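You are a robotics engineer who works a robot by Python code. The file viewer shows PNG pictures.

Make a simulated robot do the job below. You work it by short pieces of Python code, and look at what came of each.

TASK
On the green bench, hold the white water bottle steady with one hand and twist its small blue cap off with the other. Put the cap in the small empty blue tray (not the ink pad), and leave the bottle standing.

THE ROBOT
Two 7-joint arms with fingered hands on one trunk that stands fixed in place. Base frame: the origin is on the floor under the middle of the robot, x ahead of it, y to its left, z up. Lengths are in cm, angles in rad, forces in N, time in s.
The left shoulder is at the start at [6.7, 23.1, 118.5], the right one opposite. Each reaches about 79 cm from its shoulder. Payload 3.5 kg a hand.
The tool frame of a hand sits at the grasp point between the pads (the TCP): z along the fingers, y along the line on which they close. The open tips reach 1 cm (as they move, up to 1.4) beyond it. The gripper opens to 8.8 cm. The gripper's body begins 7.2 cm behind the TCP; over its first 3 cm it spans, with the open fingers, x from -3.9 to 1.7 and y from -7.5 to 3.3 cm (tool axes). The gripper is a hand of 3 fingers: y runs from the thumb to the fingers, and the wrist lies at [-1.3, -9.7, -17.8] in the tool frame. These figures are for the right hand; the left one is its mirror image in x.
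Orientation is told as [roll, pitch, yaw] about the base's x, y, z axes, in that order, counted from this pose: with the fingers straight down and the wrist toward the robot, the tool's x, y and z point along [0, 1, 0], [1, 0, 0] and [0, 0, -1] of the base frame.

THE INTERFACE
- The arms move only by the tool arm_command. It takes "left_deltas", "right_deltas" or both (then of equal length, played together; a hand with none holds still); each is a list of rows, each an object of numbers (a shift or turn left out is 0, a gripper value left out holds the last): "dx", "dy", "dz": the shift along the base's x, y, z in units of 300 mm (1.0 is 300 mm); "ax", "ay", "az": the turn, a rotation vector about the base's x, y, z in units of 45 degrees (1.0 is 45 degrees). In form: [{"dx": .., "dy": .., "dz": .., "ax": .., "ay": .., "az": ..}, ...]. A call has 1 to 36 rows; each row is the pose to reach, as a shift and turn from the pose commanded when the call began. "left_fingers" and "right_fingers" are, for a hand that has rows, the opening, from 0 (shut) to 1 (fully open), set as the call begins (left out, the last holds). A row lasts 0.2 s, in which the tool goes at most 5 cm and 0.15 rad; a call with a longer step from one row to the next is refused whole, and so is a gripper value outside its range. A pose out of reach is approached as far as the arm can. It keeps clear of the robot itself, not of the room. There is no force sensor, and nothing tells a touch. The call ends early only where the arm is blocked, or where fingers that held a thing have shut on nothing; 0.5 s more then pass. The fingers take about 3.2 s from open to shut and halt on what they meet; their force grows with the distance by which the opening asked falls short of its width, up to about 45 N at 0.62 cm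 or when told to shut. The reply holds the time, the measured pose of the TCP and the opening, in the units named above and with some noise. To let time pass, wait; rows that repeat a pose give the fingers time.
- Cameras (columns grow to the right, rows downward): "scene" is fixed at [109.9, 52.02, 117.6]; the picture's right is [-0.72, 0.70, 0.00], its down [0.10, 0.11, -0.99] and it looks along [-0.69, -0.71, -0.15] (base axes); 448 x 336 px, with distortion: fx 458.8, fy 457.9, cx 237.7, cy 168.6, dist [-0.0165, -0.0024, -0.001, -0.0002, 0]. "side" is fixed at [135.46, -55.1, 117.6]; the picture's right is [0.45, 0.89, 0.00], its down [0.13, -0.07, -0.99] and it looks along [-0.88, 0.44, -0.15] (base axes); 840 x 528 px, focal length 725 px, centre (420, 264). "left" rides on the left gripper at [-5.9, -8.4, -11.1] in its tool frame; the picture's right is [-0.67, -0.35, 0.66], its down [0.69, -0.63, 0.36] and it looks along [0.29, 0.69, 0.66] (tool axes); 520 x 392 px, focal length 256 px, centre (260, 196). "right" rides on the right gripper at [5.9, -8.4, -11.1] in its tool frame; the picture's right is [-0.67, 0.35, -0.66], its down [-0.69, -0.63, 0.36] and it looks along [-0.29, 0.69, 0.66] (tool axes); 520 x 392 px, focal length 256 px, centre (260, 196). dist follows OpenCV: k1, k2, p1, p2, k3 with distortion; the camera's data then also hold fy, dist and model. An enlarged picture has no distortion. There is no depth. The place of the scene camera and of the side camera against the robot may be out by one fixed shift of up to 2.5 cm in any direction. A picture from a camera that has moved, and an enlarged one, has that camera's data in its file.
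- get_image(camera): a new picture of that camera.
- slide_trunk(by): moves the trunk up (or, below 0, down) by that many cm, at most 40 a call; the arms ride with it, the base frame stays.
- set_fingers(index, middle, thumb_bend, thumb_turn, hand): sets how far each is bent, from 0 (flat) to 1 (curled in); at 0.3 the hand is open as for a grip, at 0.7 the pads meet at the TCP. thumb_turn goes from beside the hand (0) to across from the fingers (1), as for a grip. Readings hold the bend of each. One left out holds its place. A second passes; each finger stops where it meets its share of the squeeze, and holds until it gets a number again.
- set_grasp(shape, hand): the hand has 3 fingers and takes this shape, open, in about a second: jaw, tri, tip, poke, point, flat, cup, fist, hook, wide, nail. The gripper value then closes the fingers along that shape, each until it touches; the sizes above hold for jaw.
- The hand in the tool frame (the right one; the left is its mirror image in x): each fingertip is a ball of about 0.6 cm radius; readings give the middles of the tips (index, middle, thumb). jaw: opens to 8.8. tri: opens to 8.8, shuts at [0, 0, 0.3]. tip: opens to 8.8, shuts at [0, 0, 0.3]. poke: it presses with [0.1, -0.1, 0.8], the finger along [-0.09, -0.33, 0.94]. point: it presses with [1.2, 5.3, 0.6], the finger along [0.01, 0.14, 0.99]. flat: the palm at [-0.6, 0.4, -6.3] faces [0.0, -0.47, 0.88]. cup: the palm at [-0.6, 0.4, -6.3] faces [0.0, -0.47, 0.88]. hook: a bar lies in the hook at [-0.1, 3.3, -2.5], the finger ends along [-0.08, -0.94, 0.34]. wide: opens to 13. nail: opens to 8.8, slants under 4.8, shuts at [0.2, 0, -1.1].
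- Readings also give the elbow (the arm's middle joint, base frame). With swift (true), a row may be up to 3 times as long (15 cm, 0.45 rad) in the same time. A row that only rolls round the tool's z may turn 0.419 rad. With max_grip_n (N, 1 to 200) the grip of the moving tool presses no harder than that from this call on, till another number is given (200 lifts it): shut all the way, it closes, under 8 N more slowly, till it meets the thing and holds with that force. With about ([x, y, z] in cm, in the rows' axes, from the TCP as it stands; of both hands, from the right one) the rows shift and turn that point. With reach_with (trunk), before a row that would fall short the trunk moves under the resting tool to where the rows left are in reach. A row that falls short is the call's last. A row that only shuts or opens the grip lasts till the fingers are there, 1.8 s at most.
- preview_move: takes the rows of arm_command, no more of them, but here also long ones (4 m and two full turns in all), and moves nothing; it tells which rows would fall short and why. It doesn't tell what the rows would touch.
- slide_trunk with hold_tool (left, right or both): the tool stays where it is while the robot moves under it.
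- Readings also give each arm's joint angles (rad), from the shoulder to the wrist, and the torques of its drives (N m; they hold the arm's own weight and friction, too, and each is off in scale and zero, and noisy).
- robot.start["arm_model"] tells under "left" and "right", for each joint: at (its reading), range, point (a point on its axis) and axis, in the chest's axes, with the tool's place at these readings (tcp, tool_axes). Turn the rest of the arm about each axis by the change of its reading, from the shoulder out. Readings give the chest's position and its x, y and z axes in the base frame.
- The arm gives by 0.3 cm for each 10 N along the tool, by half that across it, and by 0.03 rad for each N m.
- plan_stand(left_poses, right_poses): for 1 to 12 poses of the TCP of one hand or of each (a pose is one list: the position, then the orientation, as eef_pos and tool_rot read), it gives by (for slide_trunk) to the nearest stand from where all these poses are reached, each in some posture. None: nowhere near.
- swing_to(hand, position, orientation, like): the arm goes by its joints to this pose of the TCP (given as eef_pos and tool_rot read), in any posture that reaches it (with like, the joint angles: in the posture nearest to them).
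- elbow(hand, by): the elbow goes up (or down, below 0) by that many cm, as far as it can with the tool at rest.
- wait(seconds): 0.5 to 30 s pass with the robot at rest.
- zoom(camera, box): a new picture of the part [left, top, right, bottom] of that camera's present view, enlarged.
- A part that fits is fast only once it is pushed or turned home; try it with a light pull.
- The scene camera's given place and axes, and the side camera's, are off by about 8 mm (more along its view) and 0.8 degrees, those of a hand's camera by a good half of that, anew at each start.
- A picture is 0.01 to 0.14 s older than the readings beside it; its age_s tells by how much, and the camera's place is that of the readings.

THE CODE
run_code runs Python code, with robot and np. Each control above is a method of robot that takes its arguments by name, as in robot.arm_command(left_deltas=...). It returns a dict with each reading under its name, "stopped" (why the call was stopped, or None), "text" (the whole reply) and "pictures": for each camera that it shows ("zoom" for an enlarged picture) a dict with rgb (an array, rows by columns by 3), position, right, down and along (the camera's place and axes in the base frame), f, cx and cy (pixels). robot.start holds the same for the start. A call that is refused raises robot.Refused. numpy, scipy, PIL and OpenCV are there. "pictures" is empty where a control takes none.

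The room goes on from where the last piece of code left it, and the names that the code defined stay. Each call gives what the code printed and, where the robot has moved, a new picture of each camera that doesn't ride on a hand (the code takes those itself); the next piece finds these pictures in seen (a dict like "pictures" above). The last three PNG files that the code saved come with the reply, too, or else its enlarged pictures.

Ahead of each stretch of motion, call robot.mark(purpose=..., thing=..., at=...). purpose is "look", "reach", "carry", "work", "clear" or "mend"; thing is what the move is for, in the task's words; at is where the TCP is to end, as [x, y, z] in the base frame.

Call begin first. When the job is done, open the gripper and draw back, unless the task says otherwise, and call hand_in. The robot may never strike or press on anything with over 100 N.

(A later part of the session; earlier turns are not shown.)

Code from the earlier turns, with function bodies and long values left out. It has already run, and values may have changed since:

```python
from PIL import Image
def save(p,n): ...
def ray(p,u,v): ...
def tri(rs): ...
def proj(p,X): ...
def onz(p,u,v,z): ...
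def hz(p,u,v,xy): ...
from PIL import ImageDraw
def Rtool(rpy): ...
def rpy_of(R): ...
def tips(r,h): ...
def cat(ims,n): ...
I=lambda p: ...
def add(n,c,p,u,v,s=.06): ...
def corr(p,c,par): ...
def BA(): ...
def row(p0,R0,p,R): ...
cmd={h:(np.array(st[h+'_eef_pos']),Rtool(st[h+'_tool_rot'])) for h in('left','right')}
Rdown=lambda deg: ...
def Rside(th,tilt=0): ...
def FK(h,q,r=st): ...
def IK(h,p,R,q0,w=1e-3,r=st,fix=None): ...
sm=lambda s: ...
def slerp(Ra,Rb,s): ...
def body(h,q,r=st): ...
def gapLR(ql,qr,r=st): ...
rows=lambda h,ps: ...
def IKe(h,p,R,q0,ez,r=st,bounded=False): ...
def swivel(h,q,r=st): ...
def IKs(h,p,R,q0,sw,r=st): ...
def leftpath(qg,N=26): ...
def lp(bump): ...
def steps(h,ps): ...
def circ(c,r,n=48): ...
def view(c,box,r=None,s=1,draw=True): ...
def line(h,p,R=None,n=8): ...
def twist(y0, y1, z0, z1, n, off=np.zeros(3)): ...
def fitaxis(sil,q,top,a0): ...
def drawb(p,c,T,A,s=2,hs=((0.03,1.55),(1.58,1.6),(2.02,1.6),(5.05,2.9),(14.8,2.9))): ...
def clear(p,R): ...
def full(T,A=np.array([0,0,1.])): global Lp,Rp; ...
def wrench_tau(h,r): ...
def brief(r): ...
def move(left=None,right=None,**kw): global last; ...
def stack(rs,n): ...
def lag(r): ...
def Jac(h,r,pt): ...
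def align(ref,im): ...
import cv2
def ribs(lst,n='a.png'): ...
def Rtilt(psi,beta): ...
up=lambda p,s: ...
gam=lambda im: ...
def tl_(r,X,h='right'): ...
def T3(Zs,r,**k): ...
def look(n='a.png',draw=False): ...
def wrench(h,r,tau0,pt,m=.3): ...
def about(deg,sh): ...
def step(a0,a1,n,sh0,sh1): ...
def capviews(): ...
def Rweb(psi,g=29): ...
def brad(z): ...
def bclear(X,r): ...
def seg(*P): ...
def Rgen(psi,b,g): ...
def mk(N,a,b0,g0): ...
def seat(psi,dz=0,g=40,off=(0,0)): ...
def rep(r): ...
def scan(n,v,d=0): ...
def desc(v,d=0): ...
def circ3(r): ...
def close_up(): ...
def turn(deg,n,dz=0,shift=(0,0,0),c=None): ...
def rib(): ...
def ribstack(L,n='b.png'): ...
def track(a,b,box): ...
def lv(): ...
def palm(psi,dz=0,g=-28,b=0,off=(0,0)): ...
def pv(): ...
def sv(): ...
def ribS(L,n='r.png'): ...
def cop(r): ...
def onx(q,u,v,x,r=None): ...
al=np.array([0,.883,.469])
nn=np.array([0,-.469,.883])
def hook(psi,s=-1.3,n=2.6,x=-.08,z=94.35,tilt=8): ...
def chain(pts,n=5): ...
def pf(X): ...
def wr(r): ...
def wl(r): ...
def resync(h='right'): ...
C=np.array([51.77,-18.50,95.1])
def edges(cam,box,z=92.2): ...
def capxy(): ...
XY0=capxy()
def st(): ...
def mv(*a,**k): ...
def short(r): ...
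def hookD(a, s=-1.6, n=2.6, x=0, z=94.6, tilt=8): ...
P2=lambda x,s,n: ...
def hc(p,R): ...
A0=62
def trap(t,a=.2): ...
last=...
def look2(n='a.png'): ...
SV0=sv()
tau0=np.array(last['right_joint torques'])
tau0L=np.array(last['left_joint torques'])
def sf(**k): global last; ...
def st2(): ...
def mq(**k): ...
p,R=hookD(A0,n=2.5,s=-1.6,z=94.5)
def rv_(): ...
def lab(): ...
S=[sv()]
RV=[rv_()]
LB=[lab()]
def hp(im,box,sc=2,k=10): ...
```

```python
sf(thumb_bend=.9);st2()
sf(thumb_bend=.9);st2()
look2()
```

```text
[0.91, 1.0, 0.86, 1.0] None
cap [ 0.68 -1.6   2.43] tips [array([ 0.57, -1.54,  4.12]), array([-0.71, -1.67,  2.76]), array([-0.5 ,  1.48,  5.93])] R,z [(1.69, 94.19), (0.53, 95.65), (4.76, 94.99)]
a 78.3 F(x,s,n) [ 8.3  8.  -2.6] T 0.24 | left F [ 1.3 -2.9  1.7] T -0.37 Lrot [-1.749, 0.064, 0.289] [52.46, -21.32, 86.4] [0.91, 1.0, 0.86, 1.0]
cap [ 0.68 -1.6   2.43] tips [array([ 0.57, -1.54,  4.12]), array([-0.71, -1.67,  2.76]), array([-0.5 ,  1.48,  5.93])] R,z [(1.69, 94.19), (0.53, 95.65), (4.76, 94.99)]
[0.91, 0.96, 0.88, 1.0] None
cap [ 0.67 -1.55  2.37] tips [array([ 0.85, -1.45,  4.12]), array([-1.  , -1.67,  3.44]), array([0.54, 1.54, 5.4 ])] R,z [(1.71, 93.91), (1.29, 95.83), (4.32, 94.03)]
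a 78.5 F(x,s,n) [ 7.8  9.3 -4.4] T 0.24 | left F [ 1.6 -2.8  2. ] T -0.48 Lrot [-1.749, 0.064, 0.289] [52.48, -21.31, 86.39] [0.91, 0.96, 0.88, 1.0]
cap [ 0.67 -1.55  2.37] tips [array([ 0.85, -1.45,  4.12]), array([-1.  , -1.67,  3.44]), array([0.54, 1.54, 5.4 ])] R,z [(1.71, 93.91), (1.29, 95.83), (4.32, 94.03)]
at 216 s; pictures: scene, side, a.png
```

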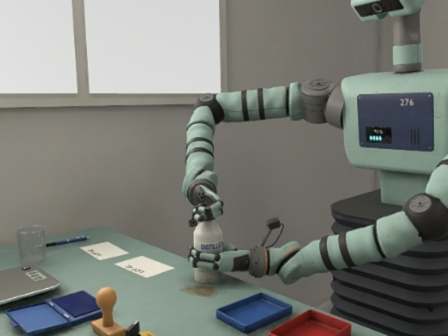

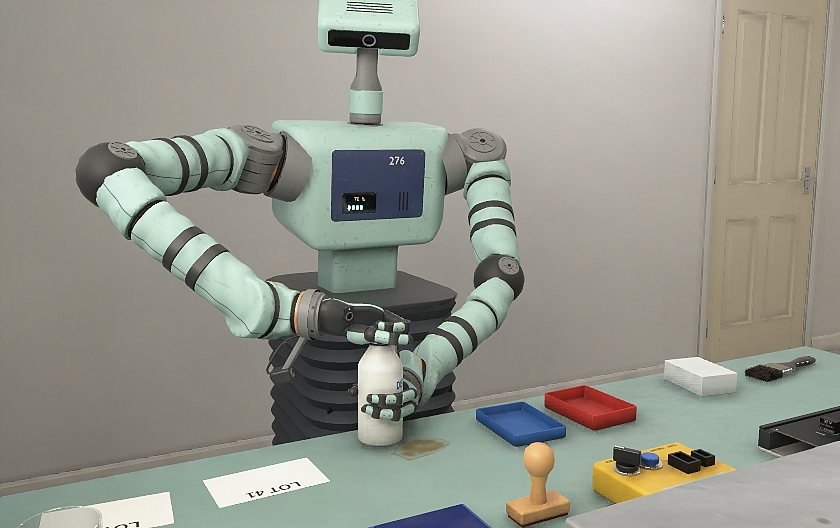

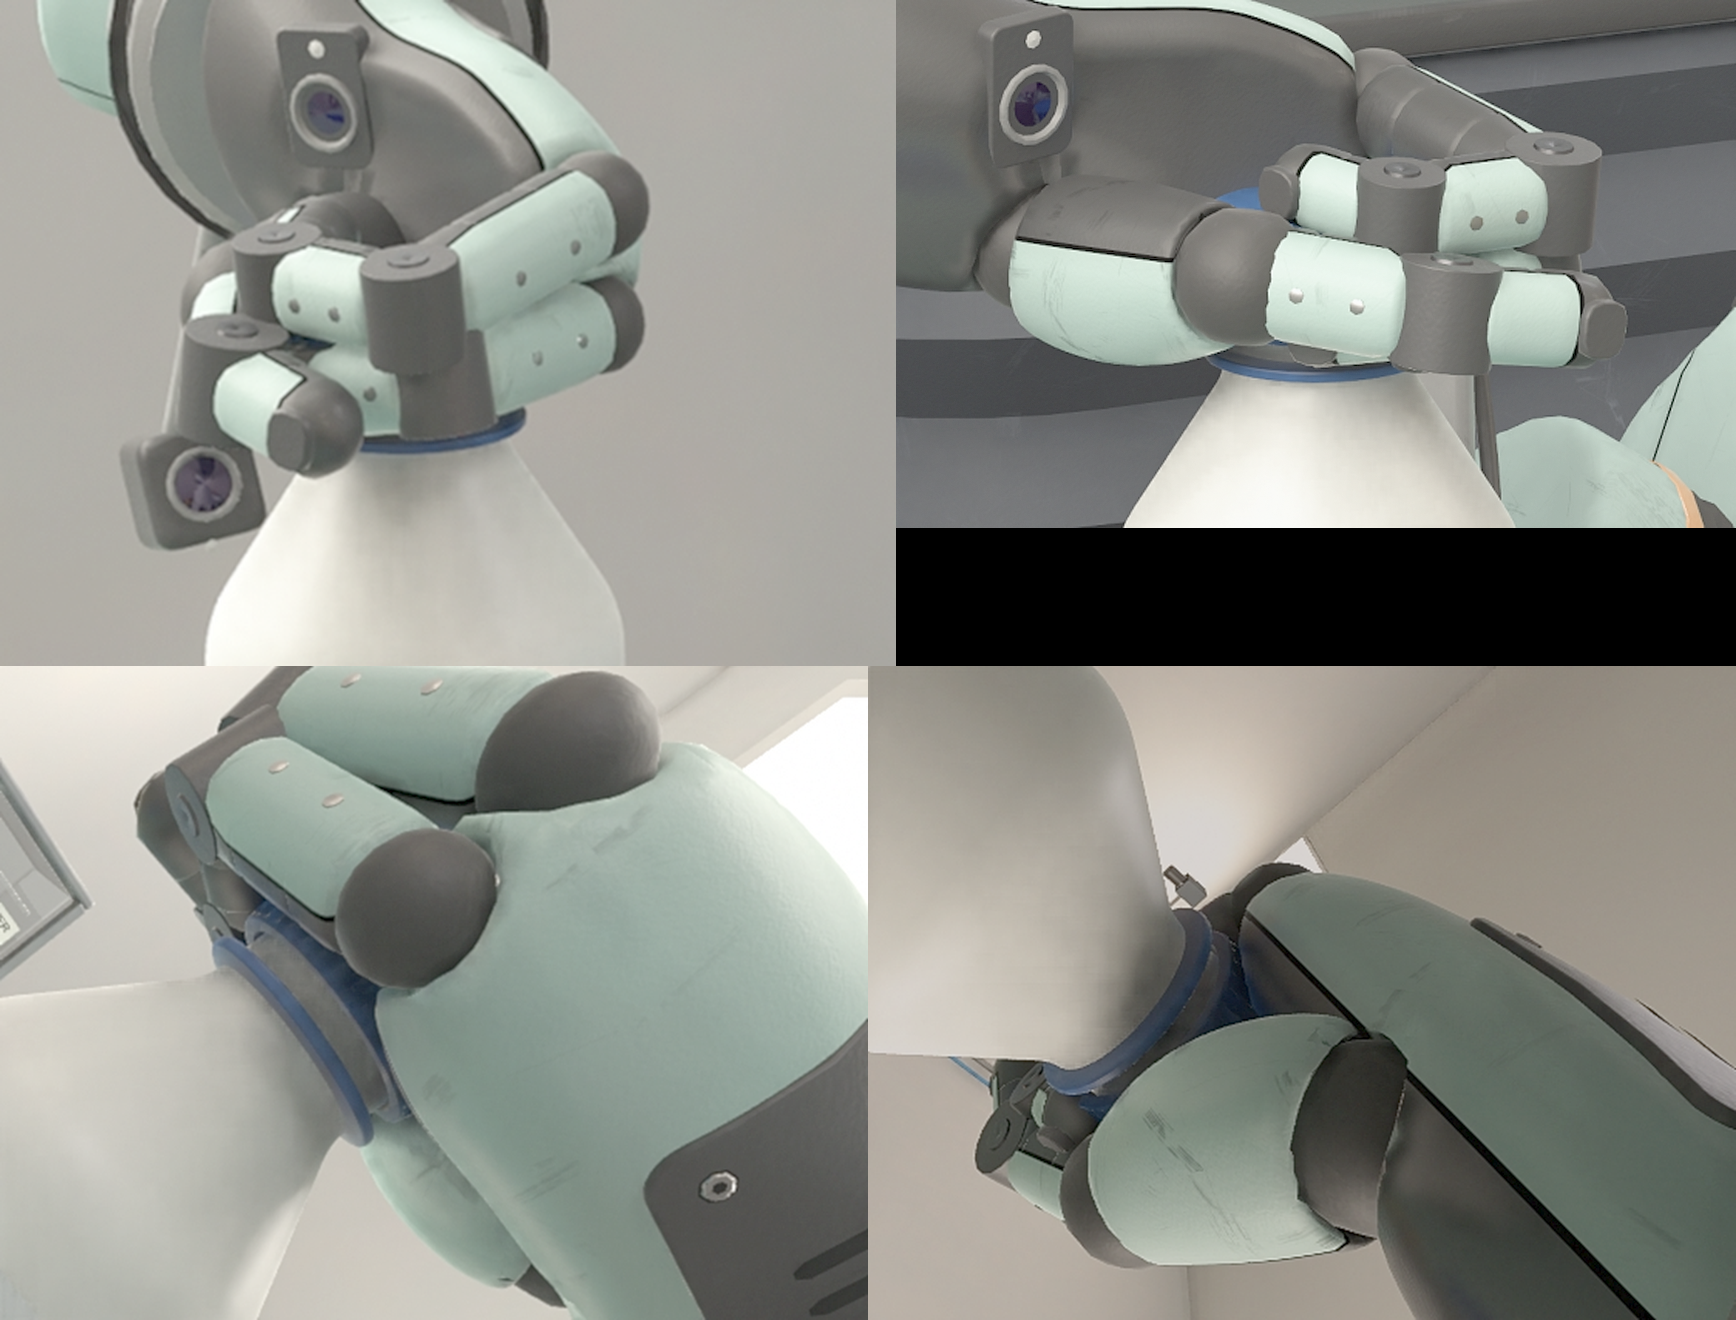

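```python
def lv2():return view('left',[310,85,400,170],draw=False)[1]
S=[lv2()];RV=[rv_()];LB=[lab()]
for k in range(2):
    mq(right=turn(7.5,1));S.append(lv2());RV.append(rv_());LB.append(lab());print(last['left_joint torques'],last['right_joint torques'],last['right_joint angles'])
stack([[gam(gam(s_)).resize((630,475)) for s_ in S],[gam(gam(s_)).resize((630,475)) for s_ in RV],[s_.resize((630,396)) for s_ in LB]],'a.png')
cat([hp(r_,(320,40,520,260),3) for r_ in RV],'b.png')
```

```text
a 85.5 F(x,s,n) [ 9.1  8.6 -4.4] T -0.0 | left F [ 1.8 -3.2  2.7] T -0.53 Lrot [-1.749, 0.062, 0.296] [52.48, -21.3, 86.39] [0.91, 0.96, 0.86, 1.0]
cap [ 0.6  -1.54  2.43] tips [array([ 0.67, -1.53,  4.21]), array([-1.  , -1.67,  3.44]), array([0.08, 1.57, 5.29])] R,z [(1.75, 94.02), (1.22, 95.77), (4.25, 94.43)]
[8.65, -2.22, 0.95, 0.97, 0.27, 1.38, -0.1] [9.21, 0.45, 1.65, 4.75, -0.7, 0.13, 0.56] [1.337, 1.216, -1.784, 1.709, -1.883, -0.761, 2.213]
a 92.5 F(x,s,n) [ 6.6  8.2 -3.6] T 0.26 | left F [ 2.  -2.7  1.3] T -0.75 Lrot [-1.745, 0.063, 0.302] [52.5, -21.3, 86.37] [0.91, 0.96, 0.83, 1.0]
cap [ 0.58 -1.56  2.47] tips [array([ 0.76, -1.63,  4.28]), array([-1.01, -1.6 ,  3.35]), array([-0.2 ,  1.53,  5.04])] R,z [(1.76, 93.89), (1.09, 95.77), (4.07, 94.7)]
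[8.05, -2.66, 0.77, 1.18, 0.13, 1.45, -0.06] [10.04, -0.02, 2.41, 4.42, -0.75, -0.57, 0.63] [1.393, 1.182, -1.852, 1.623, -2.023, -0.885, 2.429]
at 217 s; pictures: scene, side, a.png, b.png
```

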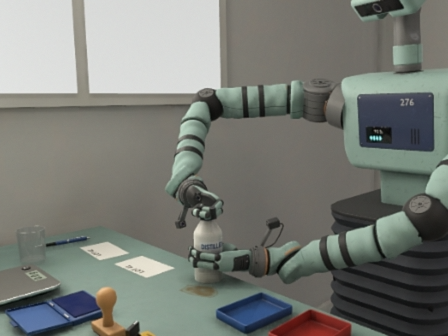

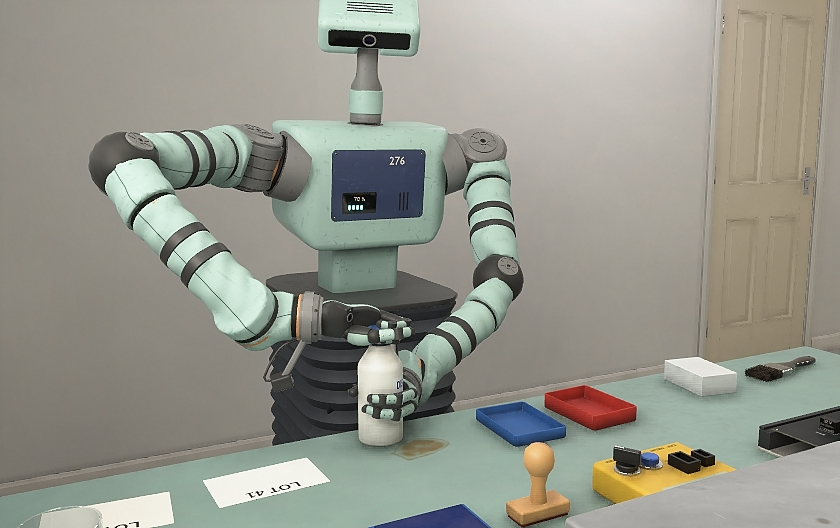

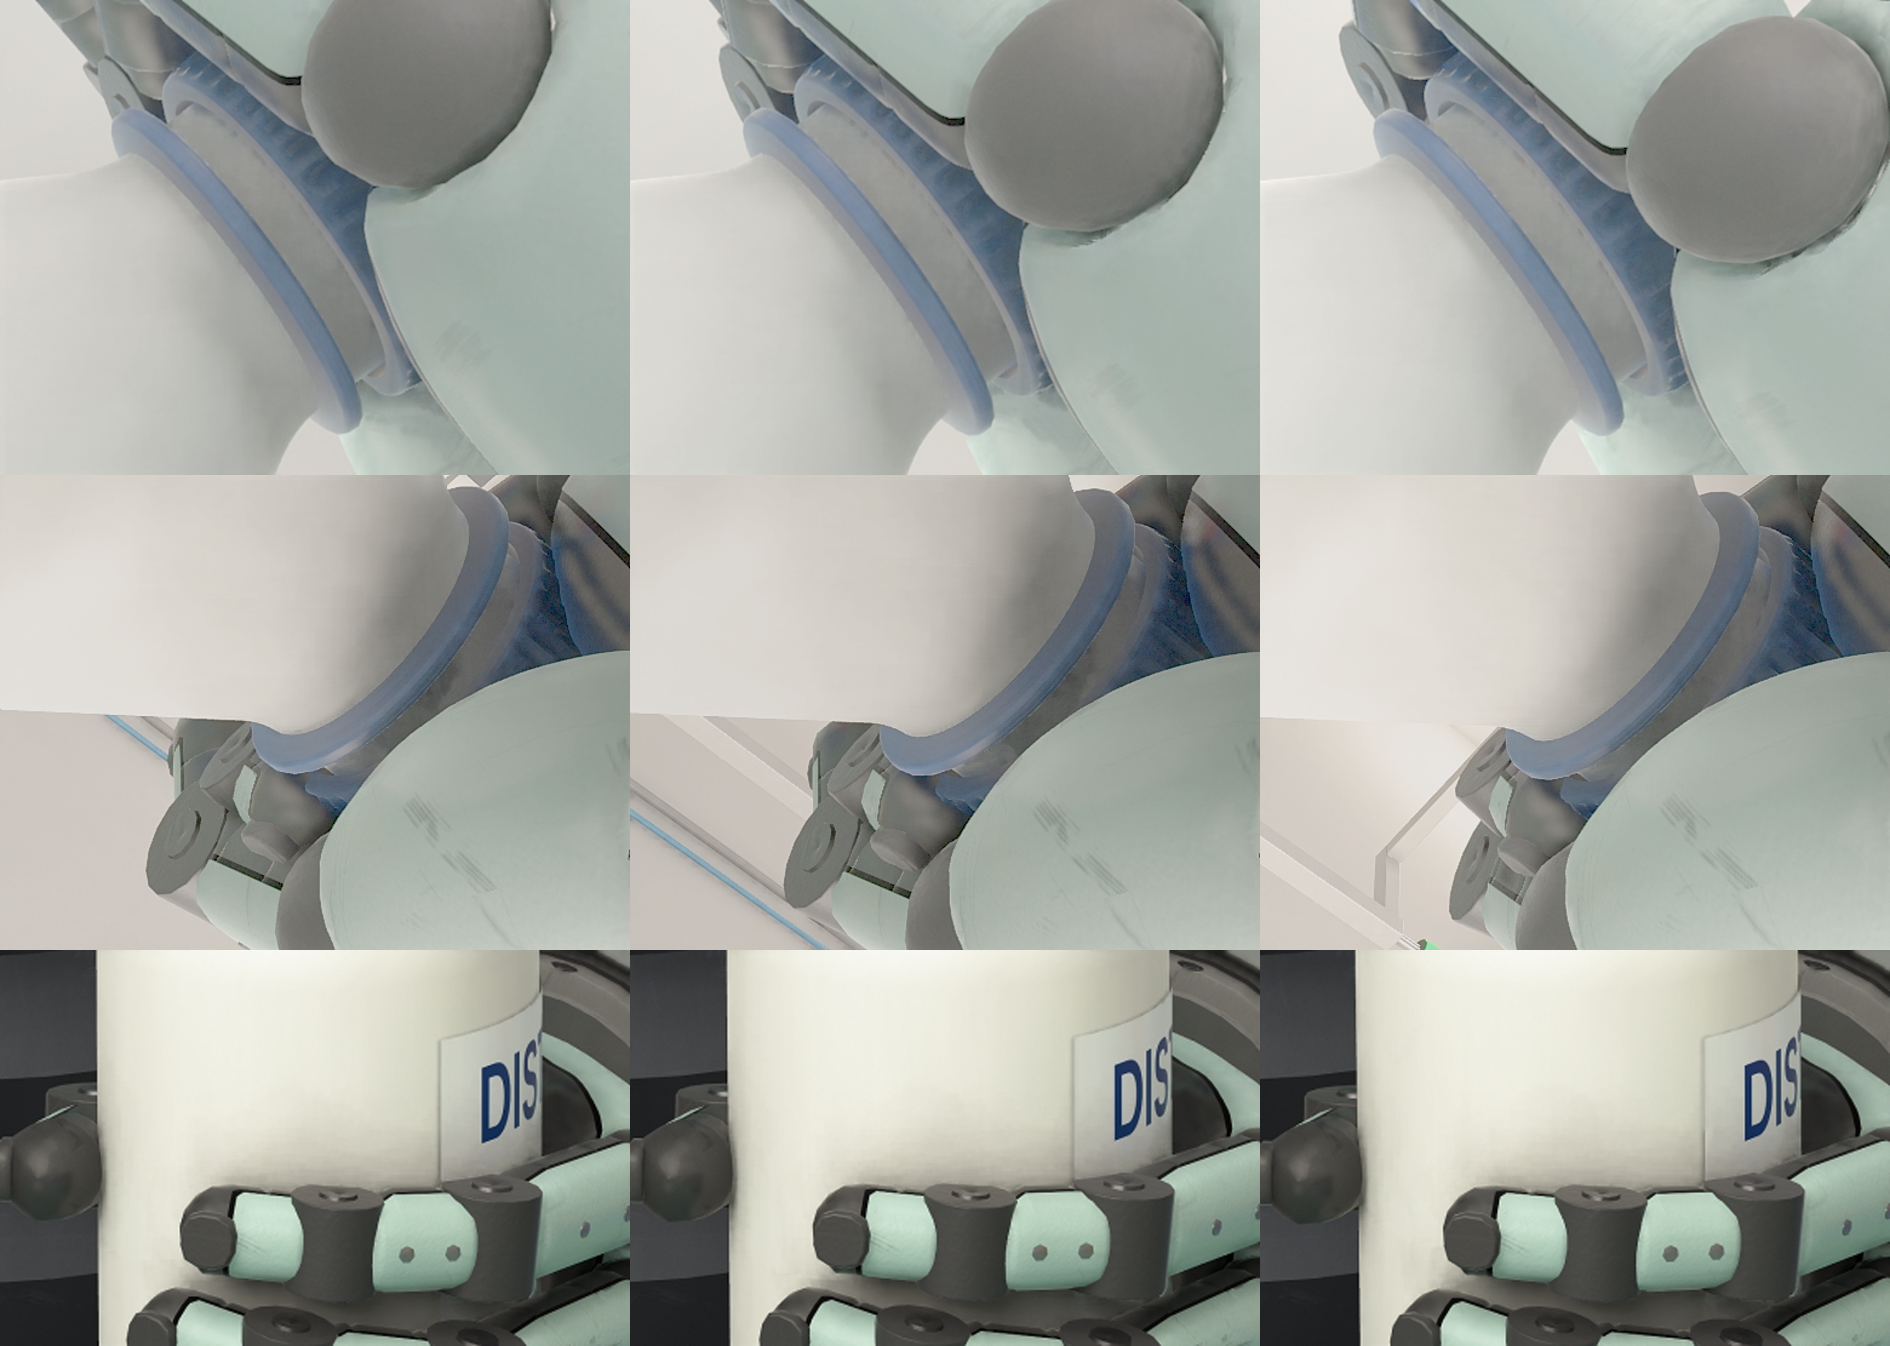

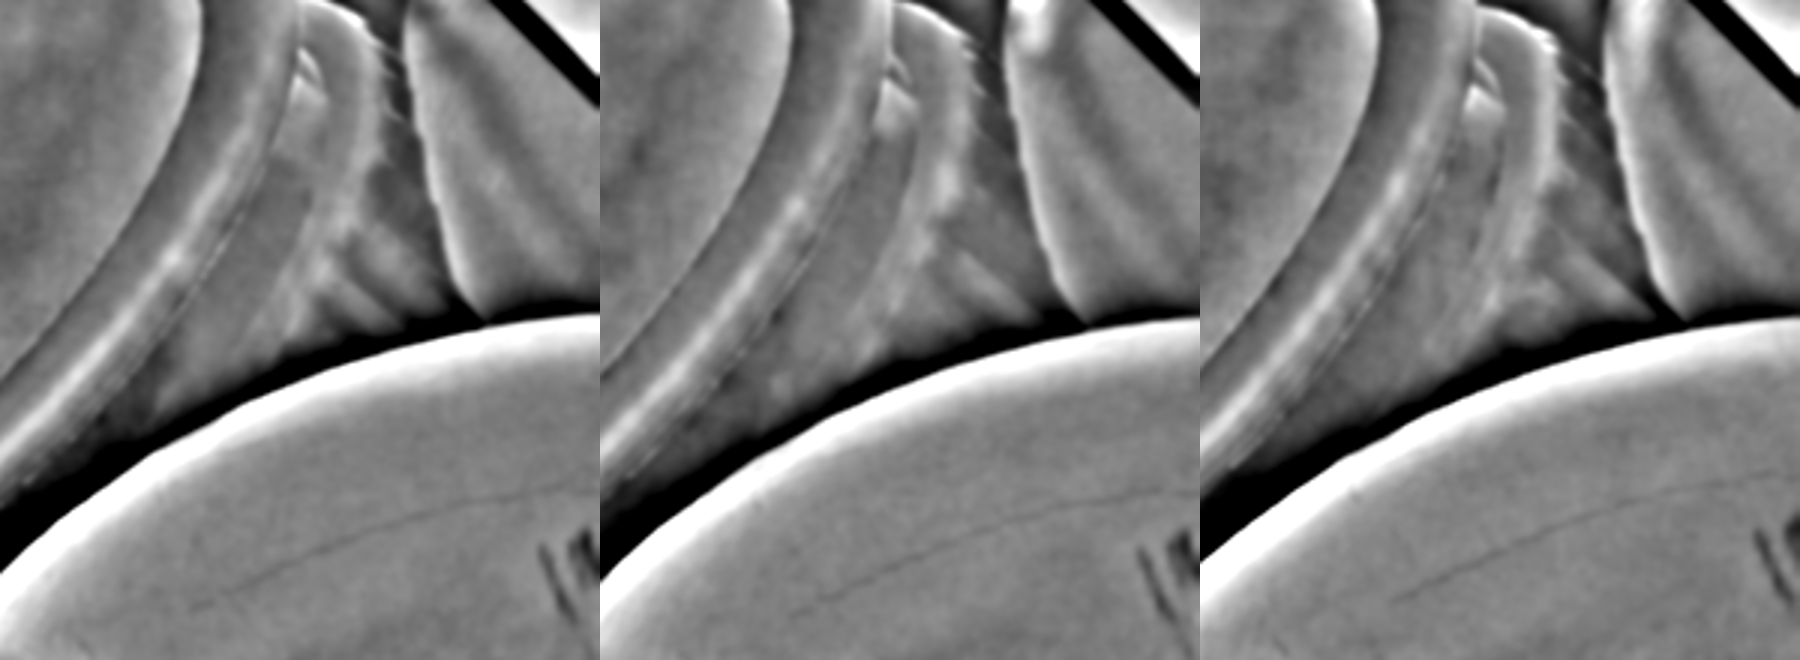

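```python
mq(right=turn(5,1));S.append(lv2());print(last['left_joint torques'],last['right_joint torques'],last['right_joint angles'])
def strip(im):
    b=np.array(im)[:,:,2].astype(np.float32);b=np.log(b+8)*60
    M=cv2.getRotationMatrix2D((255,165),-34,3);M[:,2]+=np.array([200,480])-[255,165]
    w=cv2.warpAffine(b,M,(400,1050),flags=cv2.INTER_CUBIC)
    w=(cv2.GaussianBlur(w,(0,0),sigmaX=4,sigmaY=2)-cv2.GaussianBlur(w,(0,0),sigmaX=4,sigmaY=18))*22+128
    o=Image.fromarray(np.clip(w,0,255).astype(np.uint8)).convert('RGB');d=ImageDraw.Draw(o)
    for y in range(100,1000,50):d.line([(215,y),(225,y)],fill='red')
    return o
cat([strip(s_) for s_ in S],'a.png')
```

```text
a 97.7 F(x,s,n) [ 7.   6.4 -3.9] T 0.59 | left F [ 2.1 -3.2  2.3] T -0.85 Lrot [-1.744, 0.06, 0.304] [52.48, -21.3, 86.36] [0.91, 0.96, 0.83, 1.0]
cap [ 0.61 -1.49  2.4 ] tips [array([ 0.76, -1.63,  4.28]), array([-1.01, -1.6 ,  3.35]), array([-0.2 ,  1.53,  5.04])] R,z [(1.85, 93.91), (1.17, 95.79), (4.08, 94.72)]
[8.77, -2.11, 0.73, 0.8, 0.22, 1.55, -0.04] [9.34, -0.7, 1.5, 3.81, -0.95, -0.92, 0.76] [1.419, 1.152, -1.887, 1.553, -2.096, -0.991, 2.56]
at 218 s; pictures: scene, side, a.png
```

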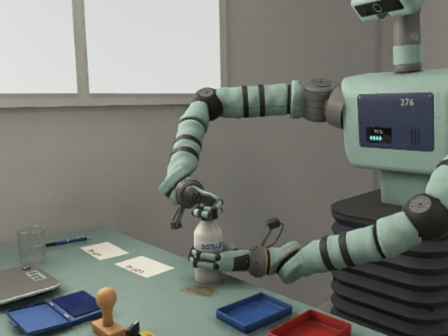

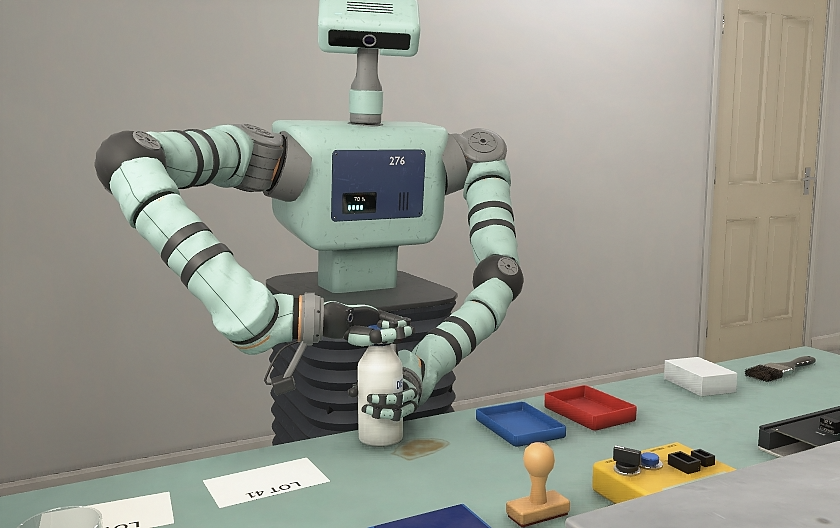

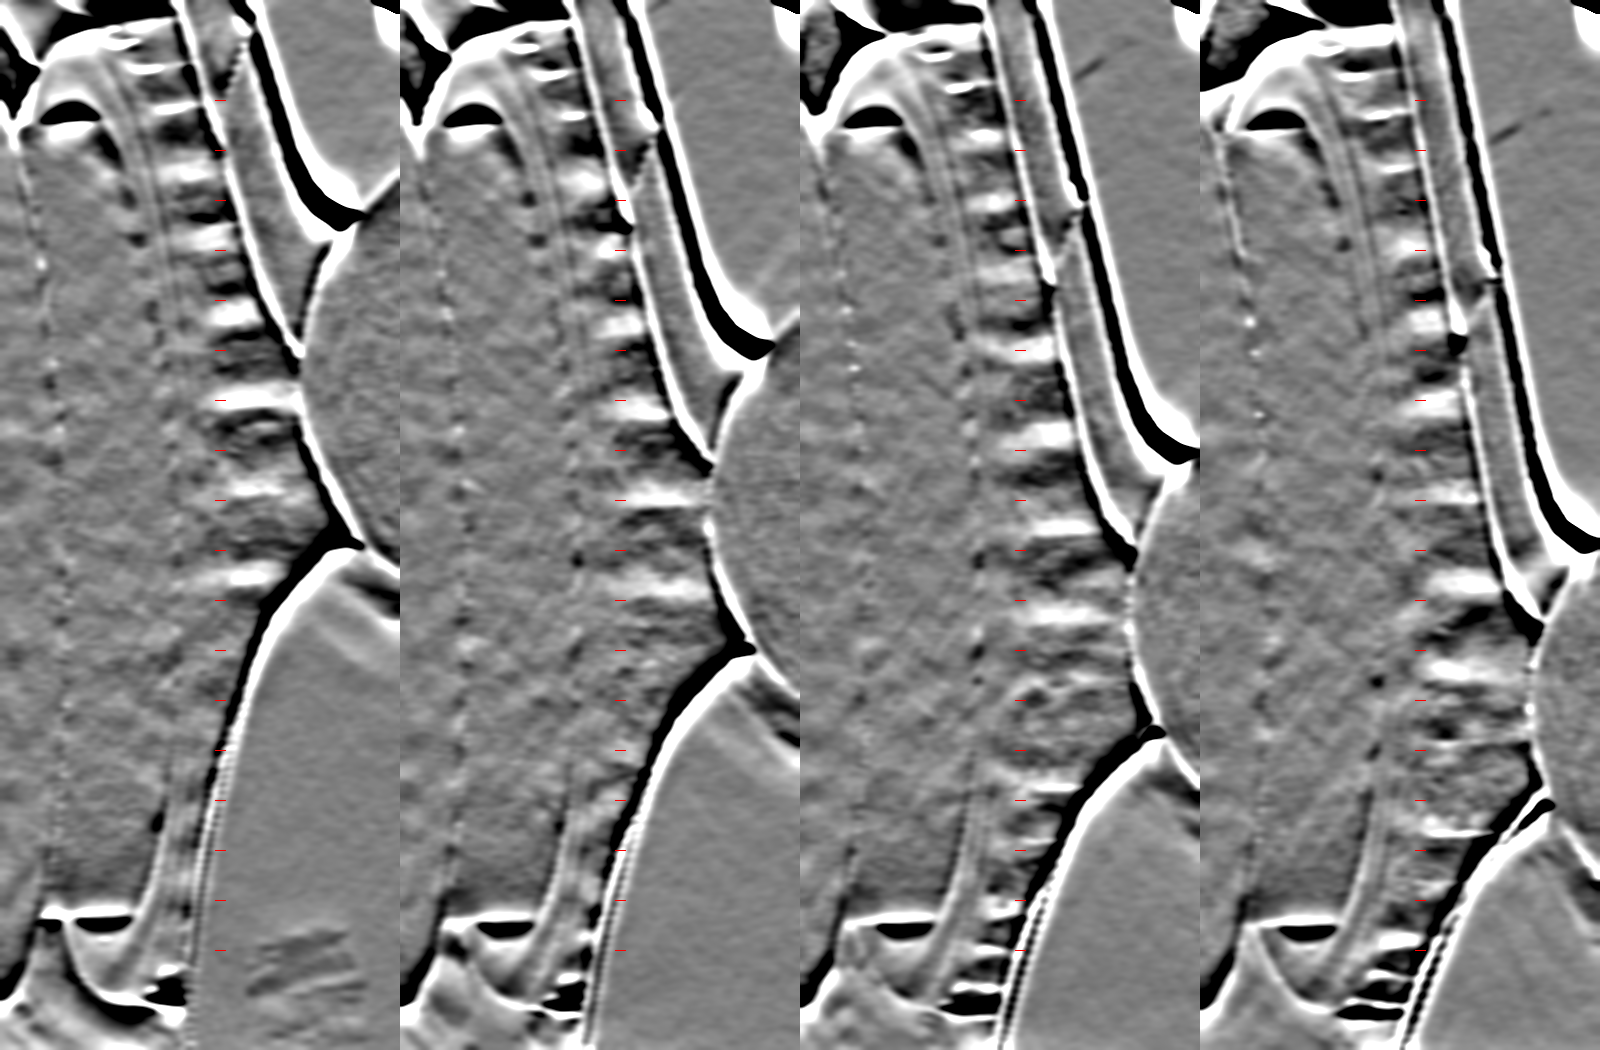

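```python
LB.append(lab())
def labpos(im):
    a=np.array(im).astype(np.float32)[215:240].mean(0);g=a[:,0]
    left=np.argmax(np.diff(g[60:220]))+60;e=np.argmin(np.diff(g[540:625]))+540;return left,e,e-left
print([labpos(l_) for l_ in LB])
if labpos(LB[-1])[2]-labpos(LB[-2])[2]<8:
    S=[S[-1]]
    for k in range(3):
        mq(right=turn(7,1));S.append(lv2());LB.append(lab());print(labpos(LB[-1]),last['right_joint angles'])
    cat([strip(s_) for s_ in S],'a.png')
cat([l_.resize((490,308)) for l_ in LB[-4:]],'b.png')
```

```text
[(np.int64(129), np.int64(583), np.int64(454)), (np.int64(130), np.int64(588), np.int64(458)), (np.int64(129), np.int64(587), np.int64(458)), (np.int64(129), np.int64(588), np.int64(459))]
a 105.1 F(x,s,n) [10.   5.6 -0.2] T 0.31 | left F [ 1.  -3.   1.7] T -0.59 Lrot [-1.748, 0.062, 0.297] [52.44, -21.31, 86.37] [0.91, 0.96, 0.83, 1.0]
cap [ 0.55 -1.55  2.56] tips [array([ 0.86, -1.58,  4.23]), array([-1.01, -1.6 ,  3.35]), array([-0.31,  1.47,  5.01])] R,z [(1.61, 93.77), (1.02, 95.75), (3.97, 94.77)]
(np.int64(126), np.int64(583), np.int64(457)) [1.445, 1.101, -1.92, 1.447, -2.171, -1.152, 2.733]
a 112.7 F(x,s,n) [ 9.7  4.5 -1. ] T 0.0 | left F [-0.5 -4.1  2. ] T -0.25 Lrot [-1.75, 0.064, 0.288] [52.31, -21.34, 86.54] [0.91, 0.97, 0.83, 1.0]
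cap [ 0.67 -1.5   2.54] tips [array([ 0.68, -1.51,  4.26]), array([-1.01, -1.52,  3.15]), array([-0.39,  1.4 ,  4.73])] R,z [(1.7, 94.07), (0.84, 95.9), (3.72, 95.03)]
(np.int64(124), np.int64(574), np.int64(450)) [1.452, 1.045, -1.929, 1.333, -2.215, -1.332, 2.875]
a 119.9 F(x,s,n) [ 7.8  2.  -0.9] T 0.11 | left F [-1.2 -3.5  1.5] T -0.06 Lrot [-1.749, 0.061, 0.284] [52.3, -21.38, 86.54] [0.91, 0.97, 0.83, 1.0]
cap [ 0.59 -1.45  2.52] tips [array([ 0.68, -1.51,  4.26]), array([-1.01, -1.52,  3.15]), array([-0.39,  1.4 ,  4.73])] R,z [(1.71, 93.98), (0.85, 95.81), (3.69, 94.94)]
(np.int64(120), np.int64(570), np.int64(450)) [1.452, 0.988, -1.925, 1.218, -2.236, -1.506, 3.004]
at 220 s; pictures: scene, side, a.png, b.png
```

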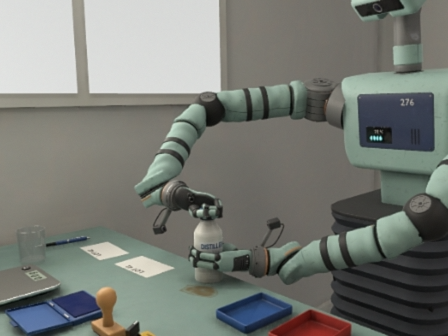

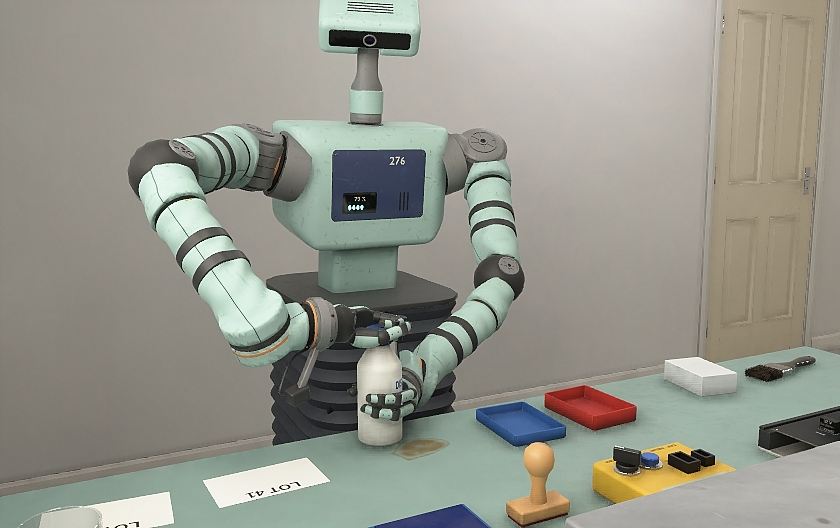

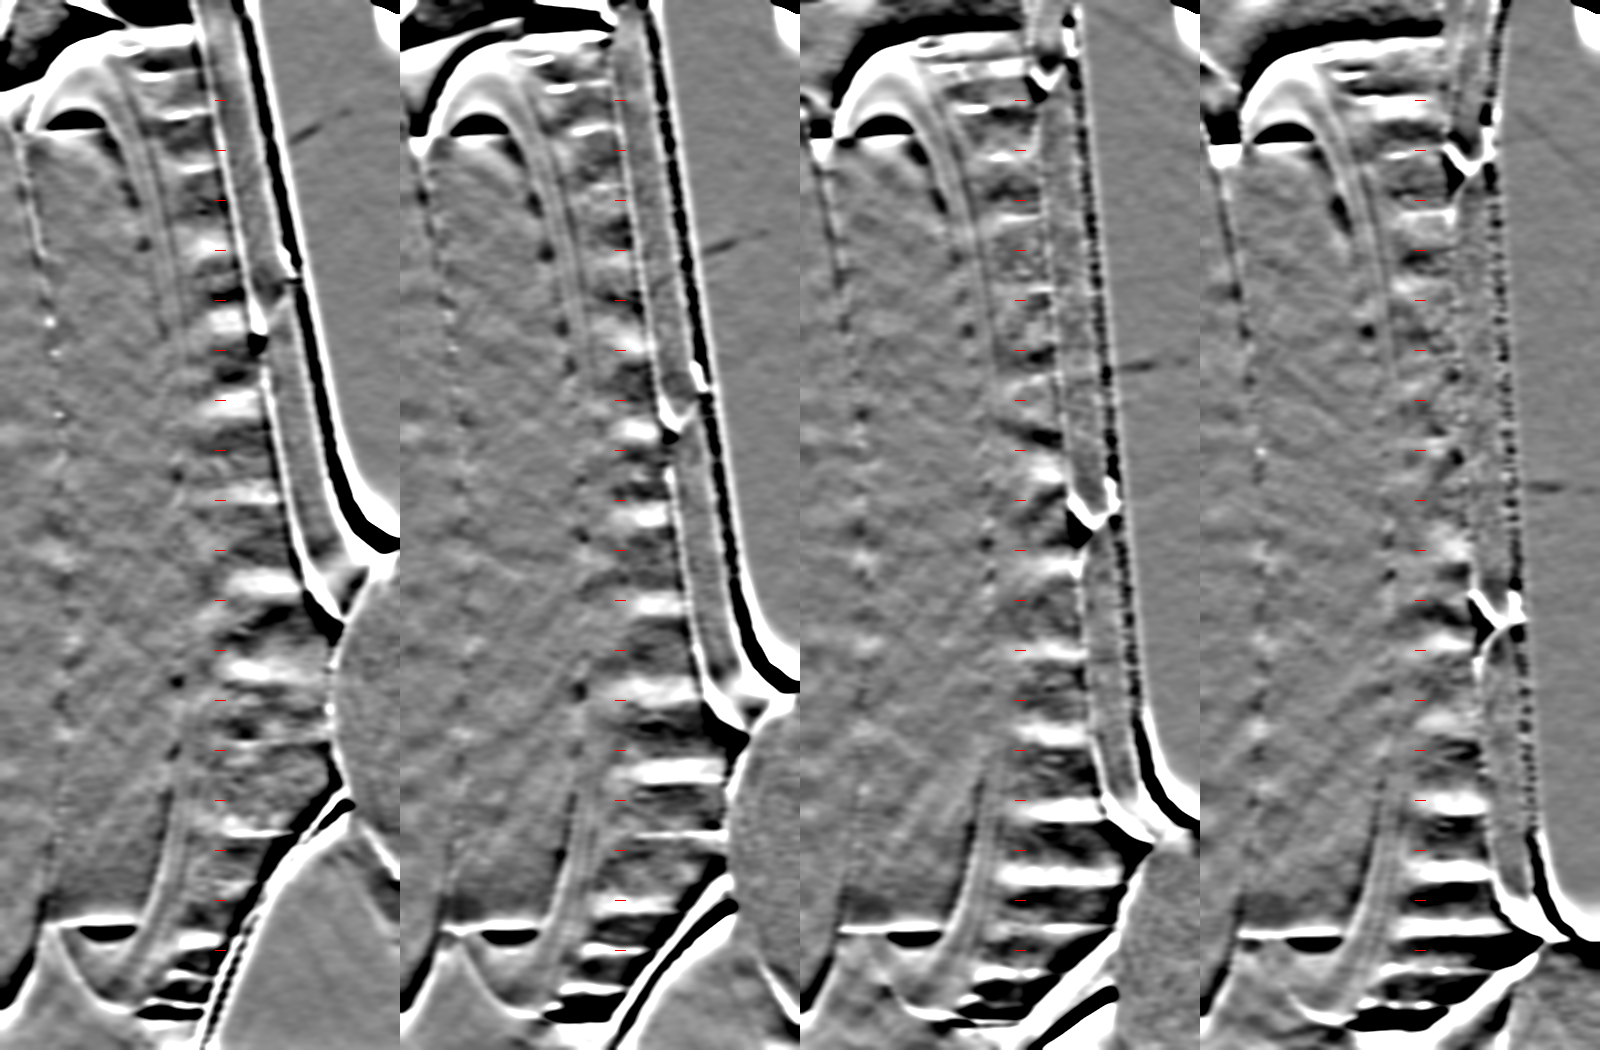

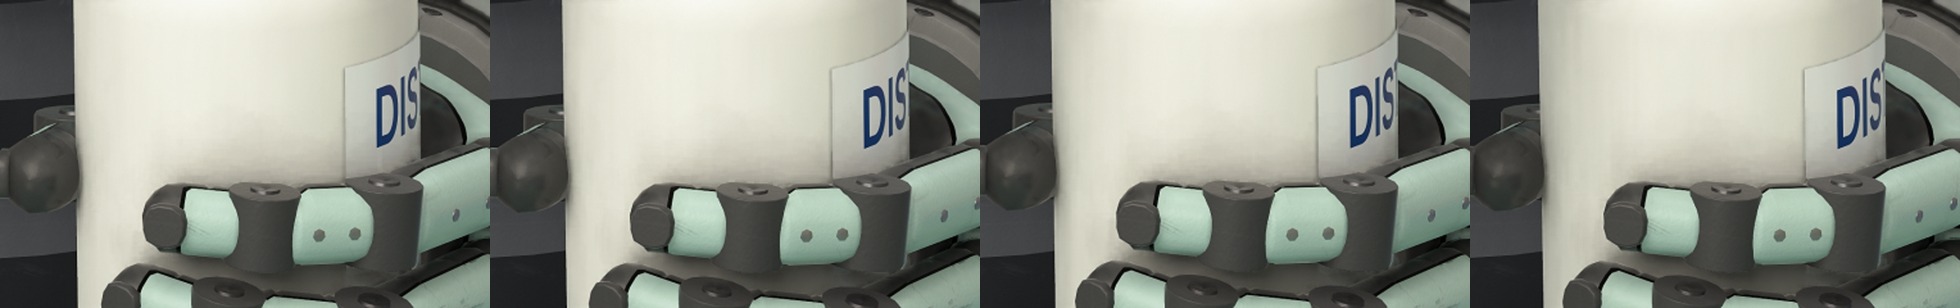

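```python
robot.mark(purpose='clear',thing='open the hand round the loosened cap',at=[float(v) for v in cmd['right'][0]])
sf(thumb_bend=.1);sf(index=.5,middle=.5);st2()
look2()
qn=np.array(last['right_joint angles']);qL=np.array(last['left_joint angles'])
def topP(yaw,z=94.7,g=2,off=(0,0)):
    R=Rweb(yaw,g);return np.array([C[0],C[1],z])+Rdown(yaw)@np.array([off[0],off[1],0]),R
q=np.array([1.97,1.2,-2.09,1.92,1.5,-.51,.81])
for rng_ in (range(30,-91,-15),range(45,166,15)):
    qq=q.copy()
    for y in rng_:
        qq,e=IK('right',*topP(y),qq,r=last);print(y,qq.round(2),round(e,3),gapLR(qL,qq,last).round(1),FK('right',qq,last)[2][3].round(0))
print(capxy(),XY0)
```

```text
[0.91, 0.96, 0.14, 1.0] None
cap [ 0.5  -1.49  2.54] tips [array([ 0.52, -1.57,  4.35]), array([-1.04, -1.61,  3.3 ]), array([-0.57, -4.65,  9.61])] R,z [(1.78, 94.04), (0.98, 95.74), (7.82, 94.37)]
[0.63, 0.61, 0.02, 0.97] None
cap [ 0.35 -1.54  2.57] tips [array([0.49, 2.25, 6.09]), array([-0.92,  2.37,  5.77]), array([ 0.09, -4.94,  9.71])] R,z [(5.13, 93.67), (5.15, 95.11), (7.88, 93.57)]
a 119.2 F(x,s,n) [ 0.7 -5.2  7.2] T 0.62 | left F [-0.5 -0.4 -0.7] T -0.08 Lrot [-1.749, 0.061, 0.28] [52.48, -21.43, 86.46] [0.63, 0.61, 0.02, 0.97]
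cap [ 0.35 -1.54  2.57] tips [array([0.49, 2.25, 6.09]), array([-0.92,  2.37,  5.77]), array([ 0.09, -4.94,  9.71])] R,z [(5.13, 93.67), (5.15, 95.11), (7.88, 93.57)]
30 [ 1.96  1.2  -2.07  1.95  1.4  -0.56  1.  ] 0.0 4.7 [ 28. -42. 128.]
15 [ 1.94  1.18 -2.03  2.    1.25 -0.78  1.49] 0.0 4.5 [ 29. -42. 128.]
0 [ 1.95  1.12 -2.01  2.02  1.27 -1.01  1.86] 0.0 4.3 [ 30. -41. 128.]
-15 [ 1.9   1.07 -1.93  2.01  1.38 -1.27  2.17] 0.0 4.1 [ 31. -40. 127.]
-30 [ 1.93  0.99 -1.94  1.96  1.54 -1.45  2.45] 0.0 4.3 [ 32. -37. 127.]
-45 [ 1.99  0.9  -2.    1.89  1.72 -1.55  2.69] 0.0 4.6 [ 33. -34. 128.]
-60 [ 2.04  0.8  -2.06  1.79  1.92 -1.61  2.89] 0.0 5.1 [ 34. -32. 129.]
-75 [ 2.15  0.67 -2.24  1.67  2.16 -1.53  2.98] 0.0 5.5 [ 34. -27. 131.]
-90 [ 2.24  0.5  -2.45  1.55  2.48 -1.43  2.98] 0.0 5.3 [ 34. -22. 132.]
45 [ 1.88  1.23 -1.99  1.87  1.8  -0.51  0.31] 0.0 4.4 [ 28. -43. 127.]
60 [ 1.72  1.24 -1.79  1.77  2.18 -0.66 -0.23] 0.0 4.2 [ 28. -44. 124.]
75 [ 1.62  1.2  -1.64  1.66  2.42 -0.88 -0.58] 0.0 4.1 [ 29. -44. 122.]
90 [ 1.56  1.14 -1.55  1.53  2.59 -1.12 -0.83] 0.0 4.2 [ 30. -43. 120.]
105 [ 1.55  1.06 -1.51  1.41  2.72 -1.36 -1.01] 0.0 4.4 [ 31. -41. 119.]
120 [ 1.56  0.98 -1.5   1.28  2.82 -1.6  -1.15] 0.0 4.6 [ 33. -39. 119.]
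135 [ 1.5   0.88 -1.37  1.17  2.84 -1.9  -1.2 ] 0.0 3.9 [ 34. -37. 117.]
150 [ 1.41  0.77 -1.13  1.08  2.84 -2.29 -1.13] 0.0 3.7 [ 35. -35. 114.]
165 [ 1.41  0.73 -1.1   1.1   2.84 -2.46 -1.21] 0.052 3.9 [ 35. -34. 113.]
(array([ 51.16, -18.99]), np.float64(3.63), np.float64(4.18)) (array([ 52.02, -18.17]), np.float64(3.4), np.float64(4.05))
at 223 s; pictures: scene, side, a.png
```

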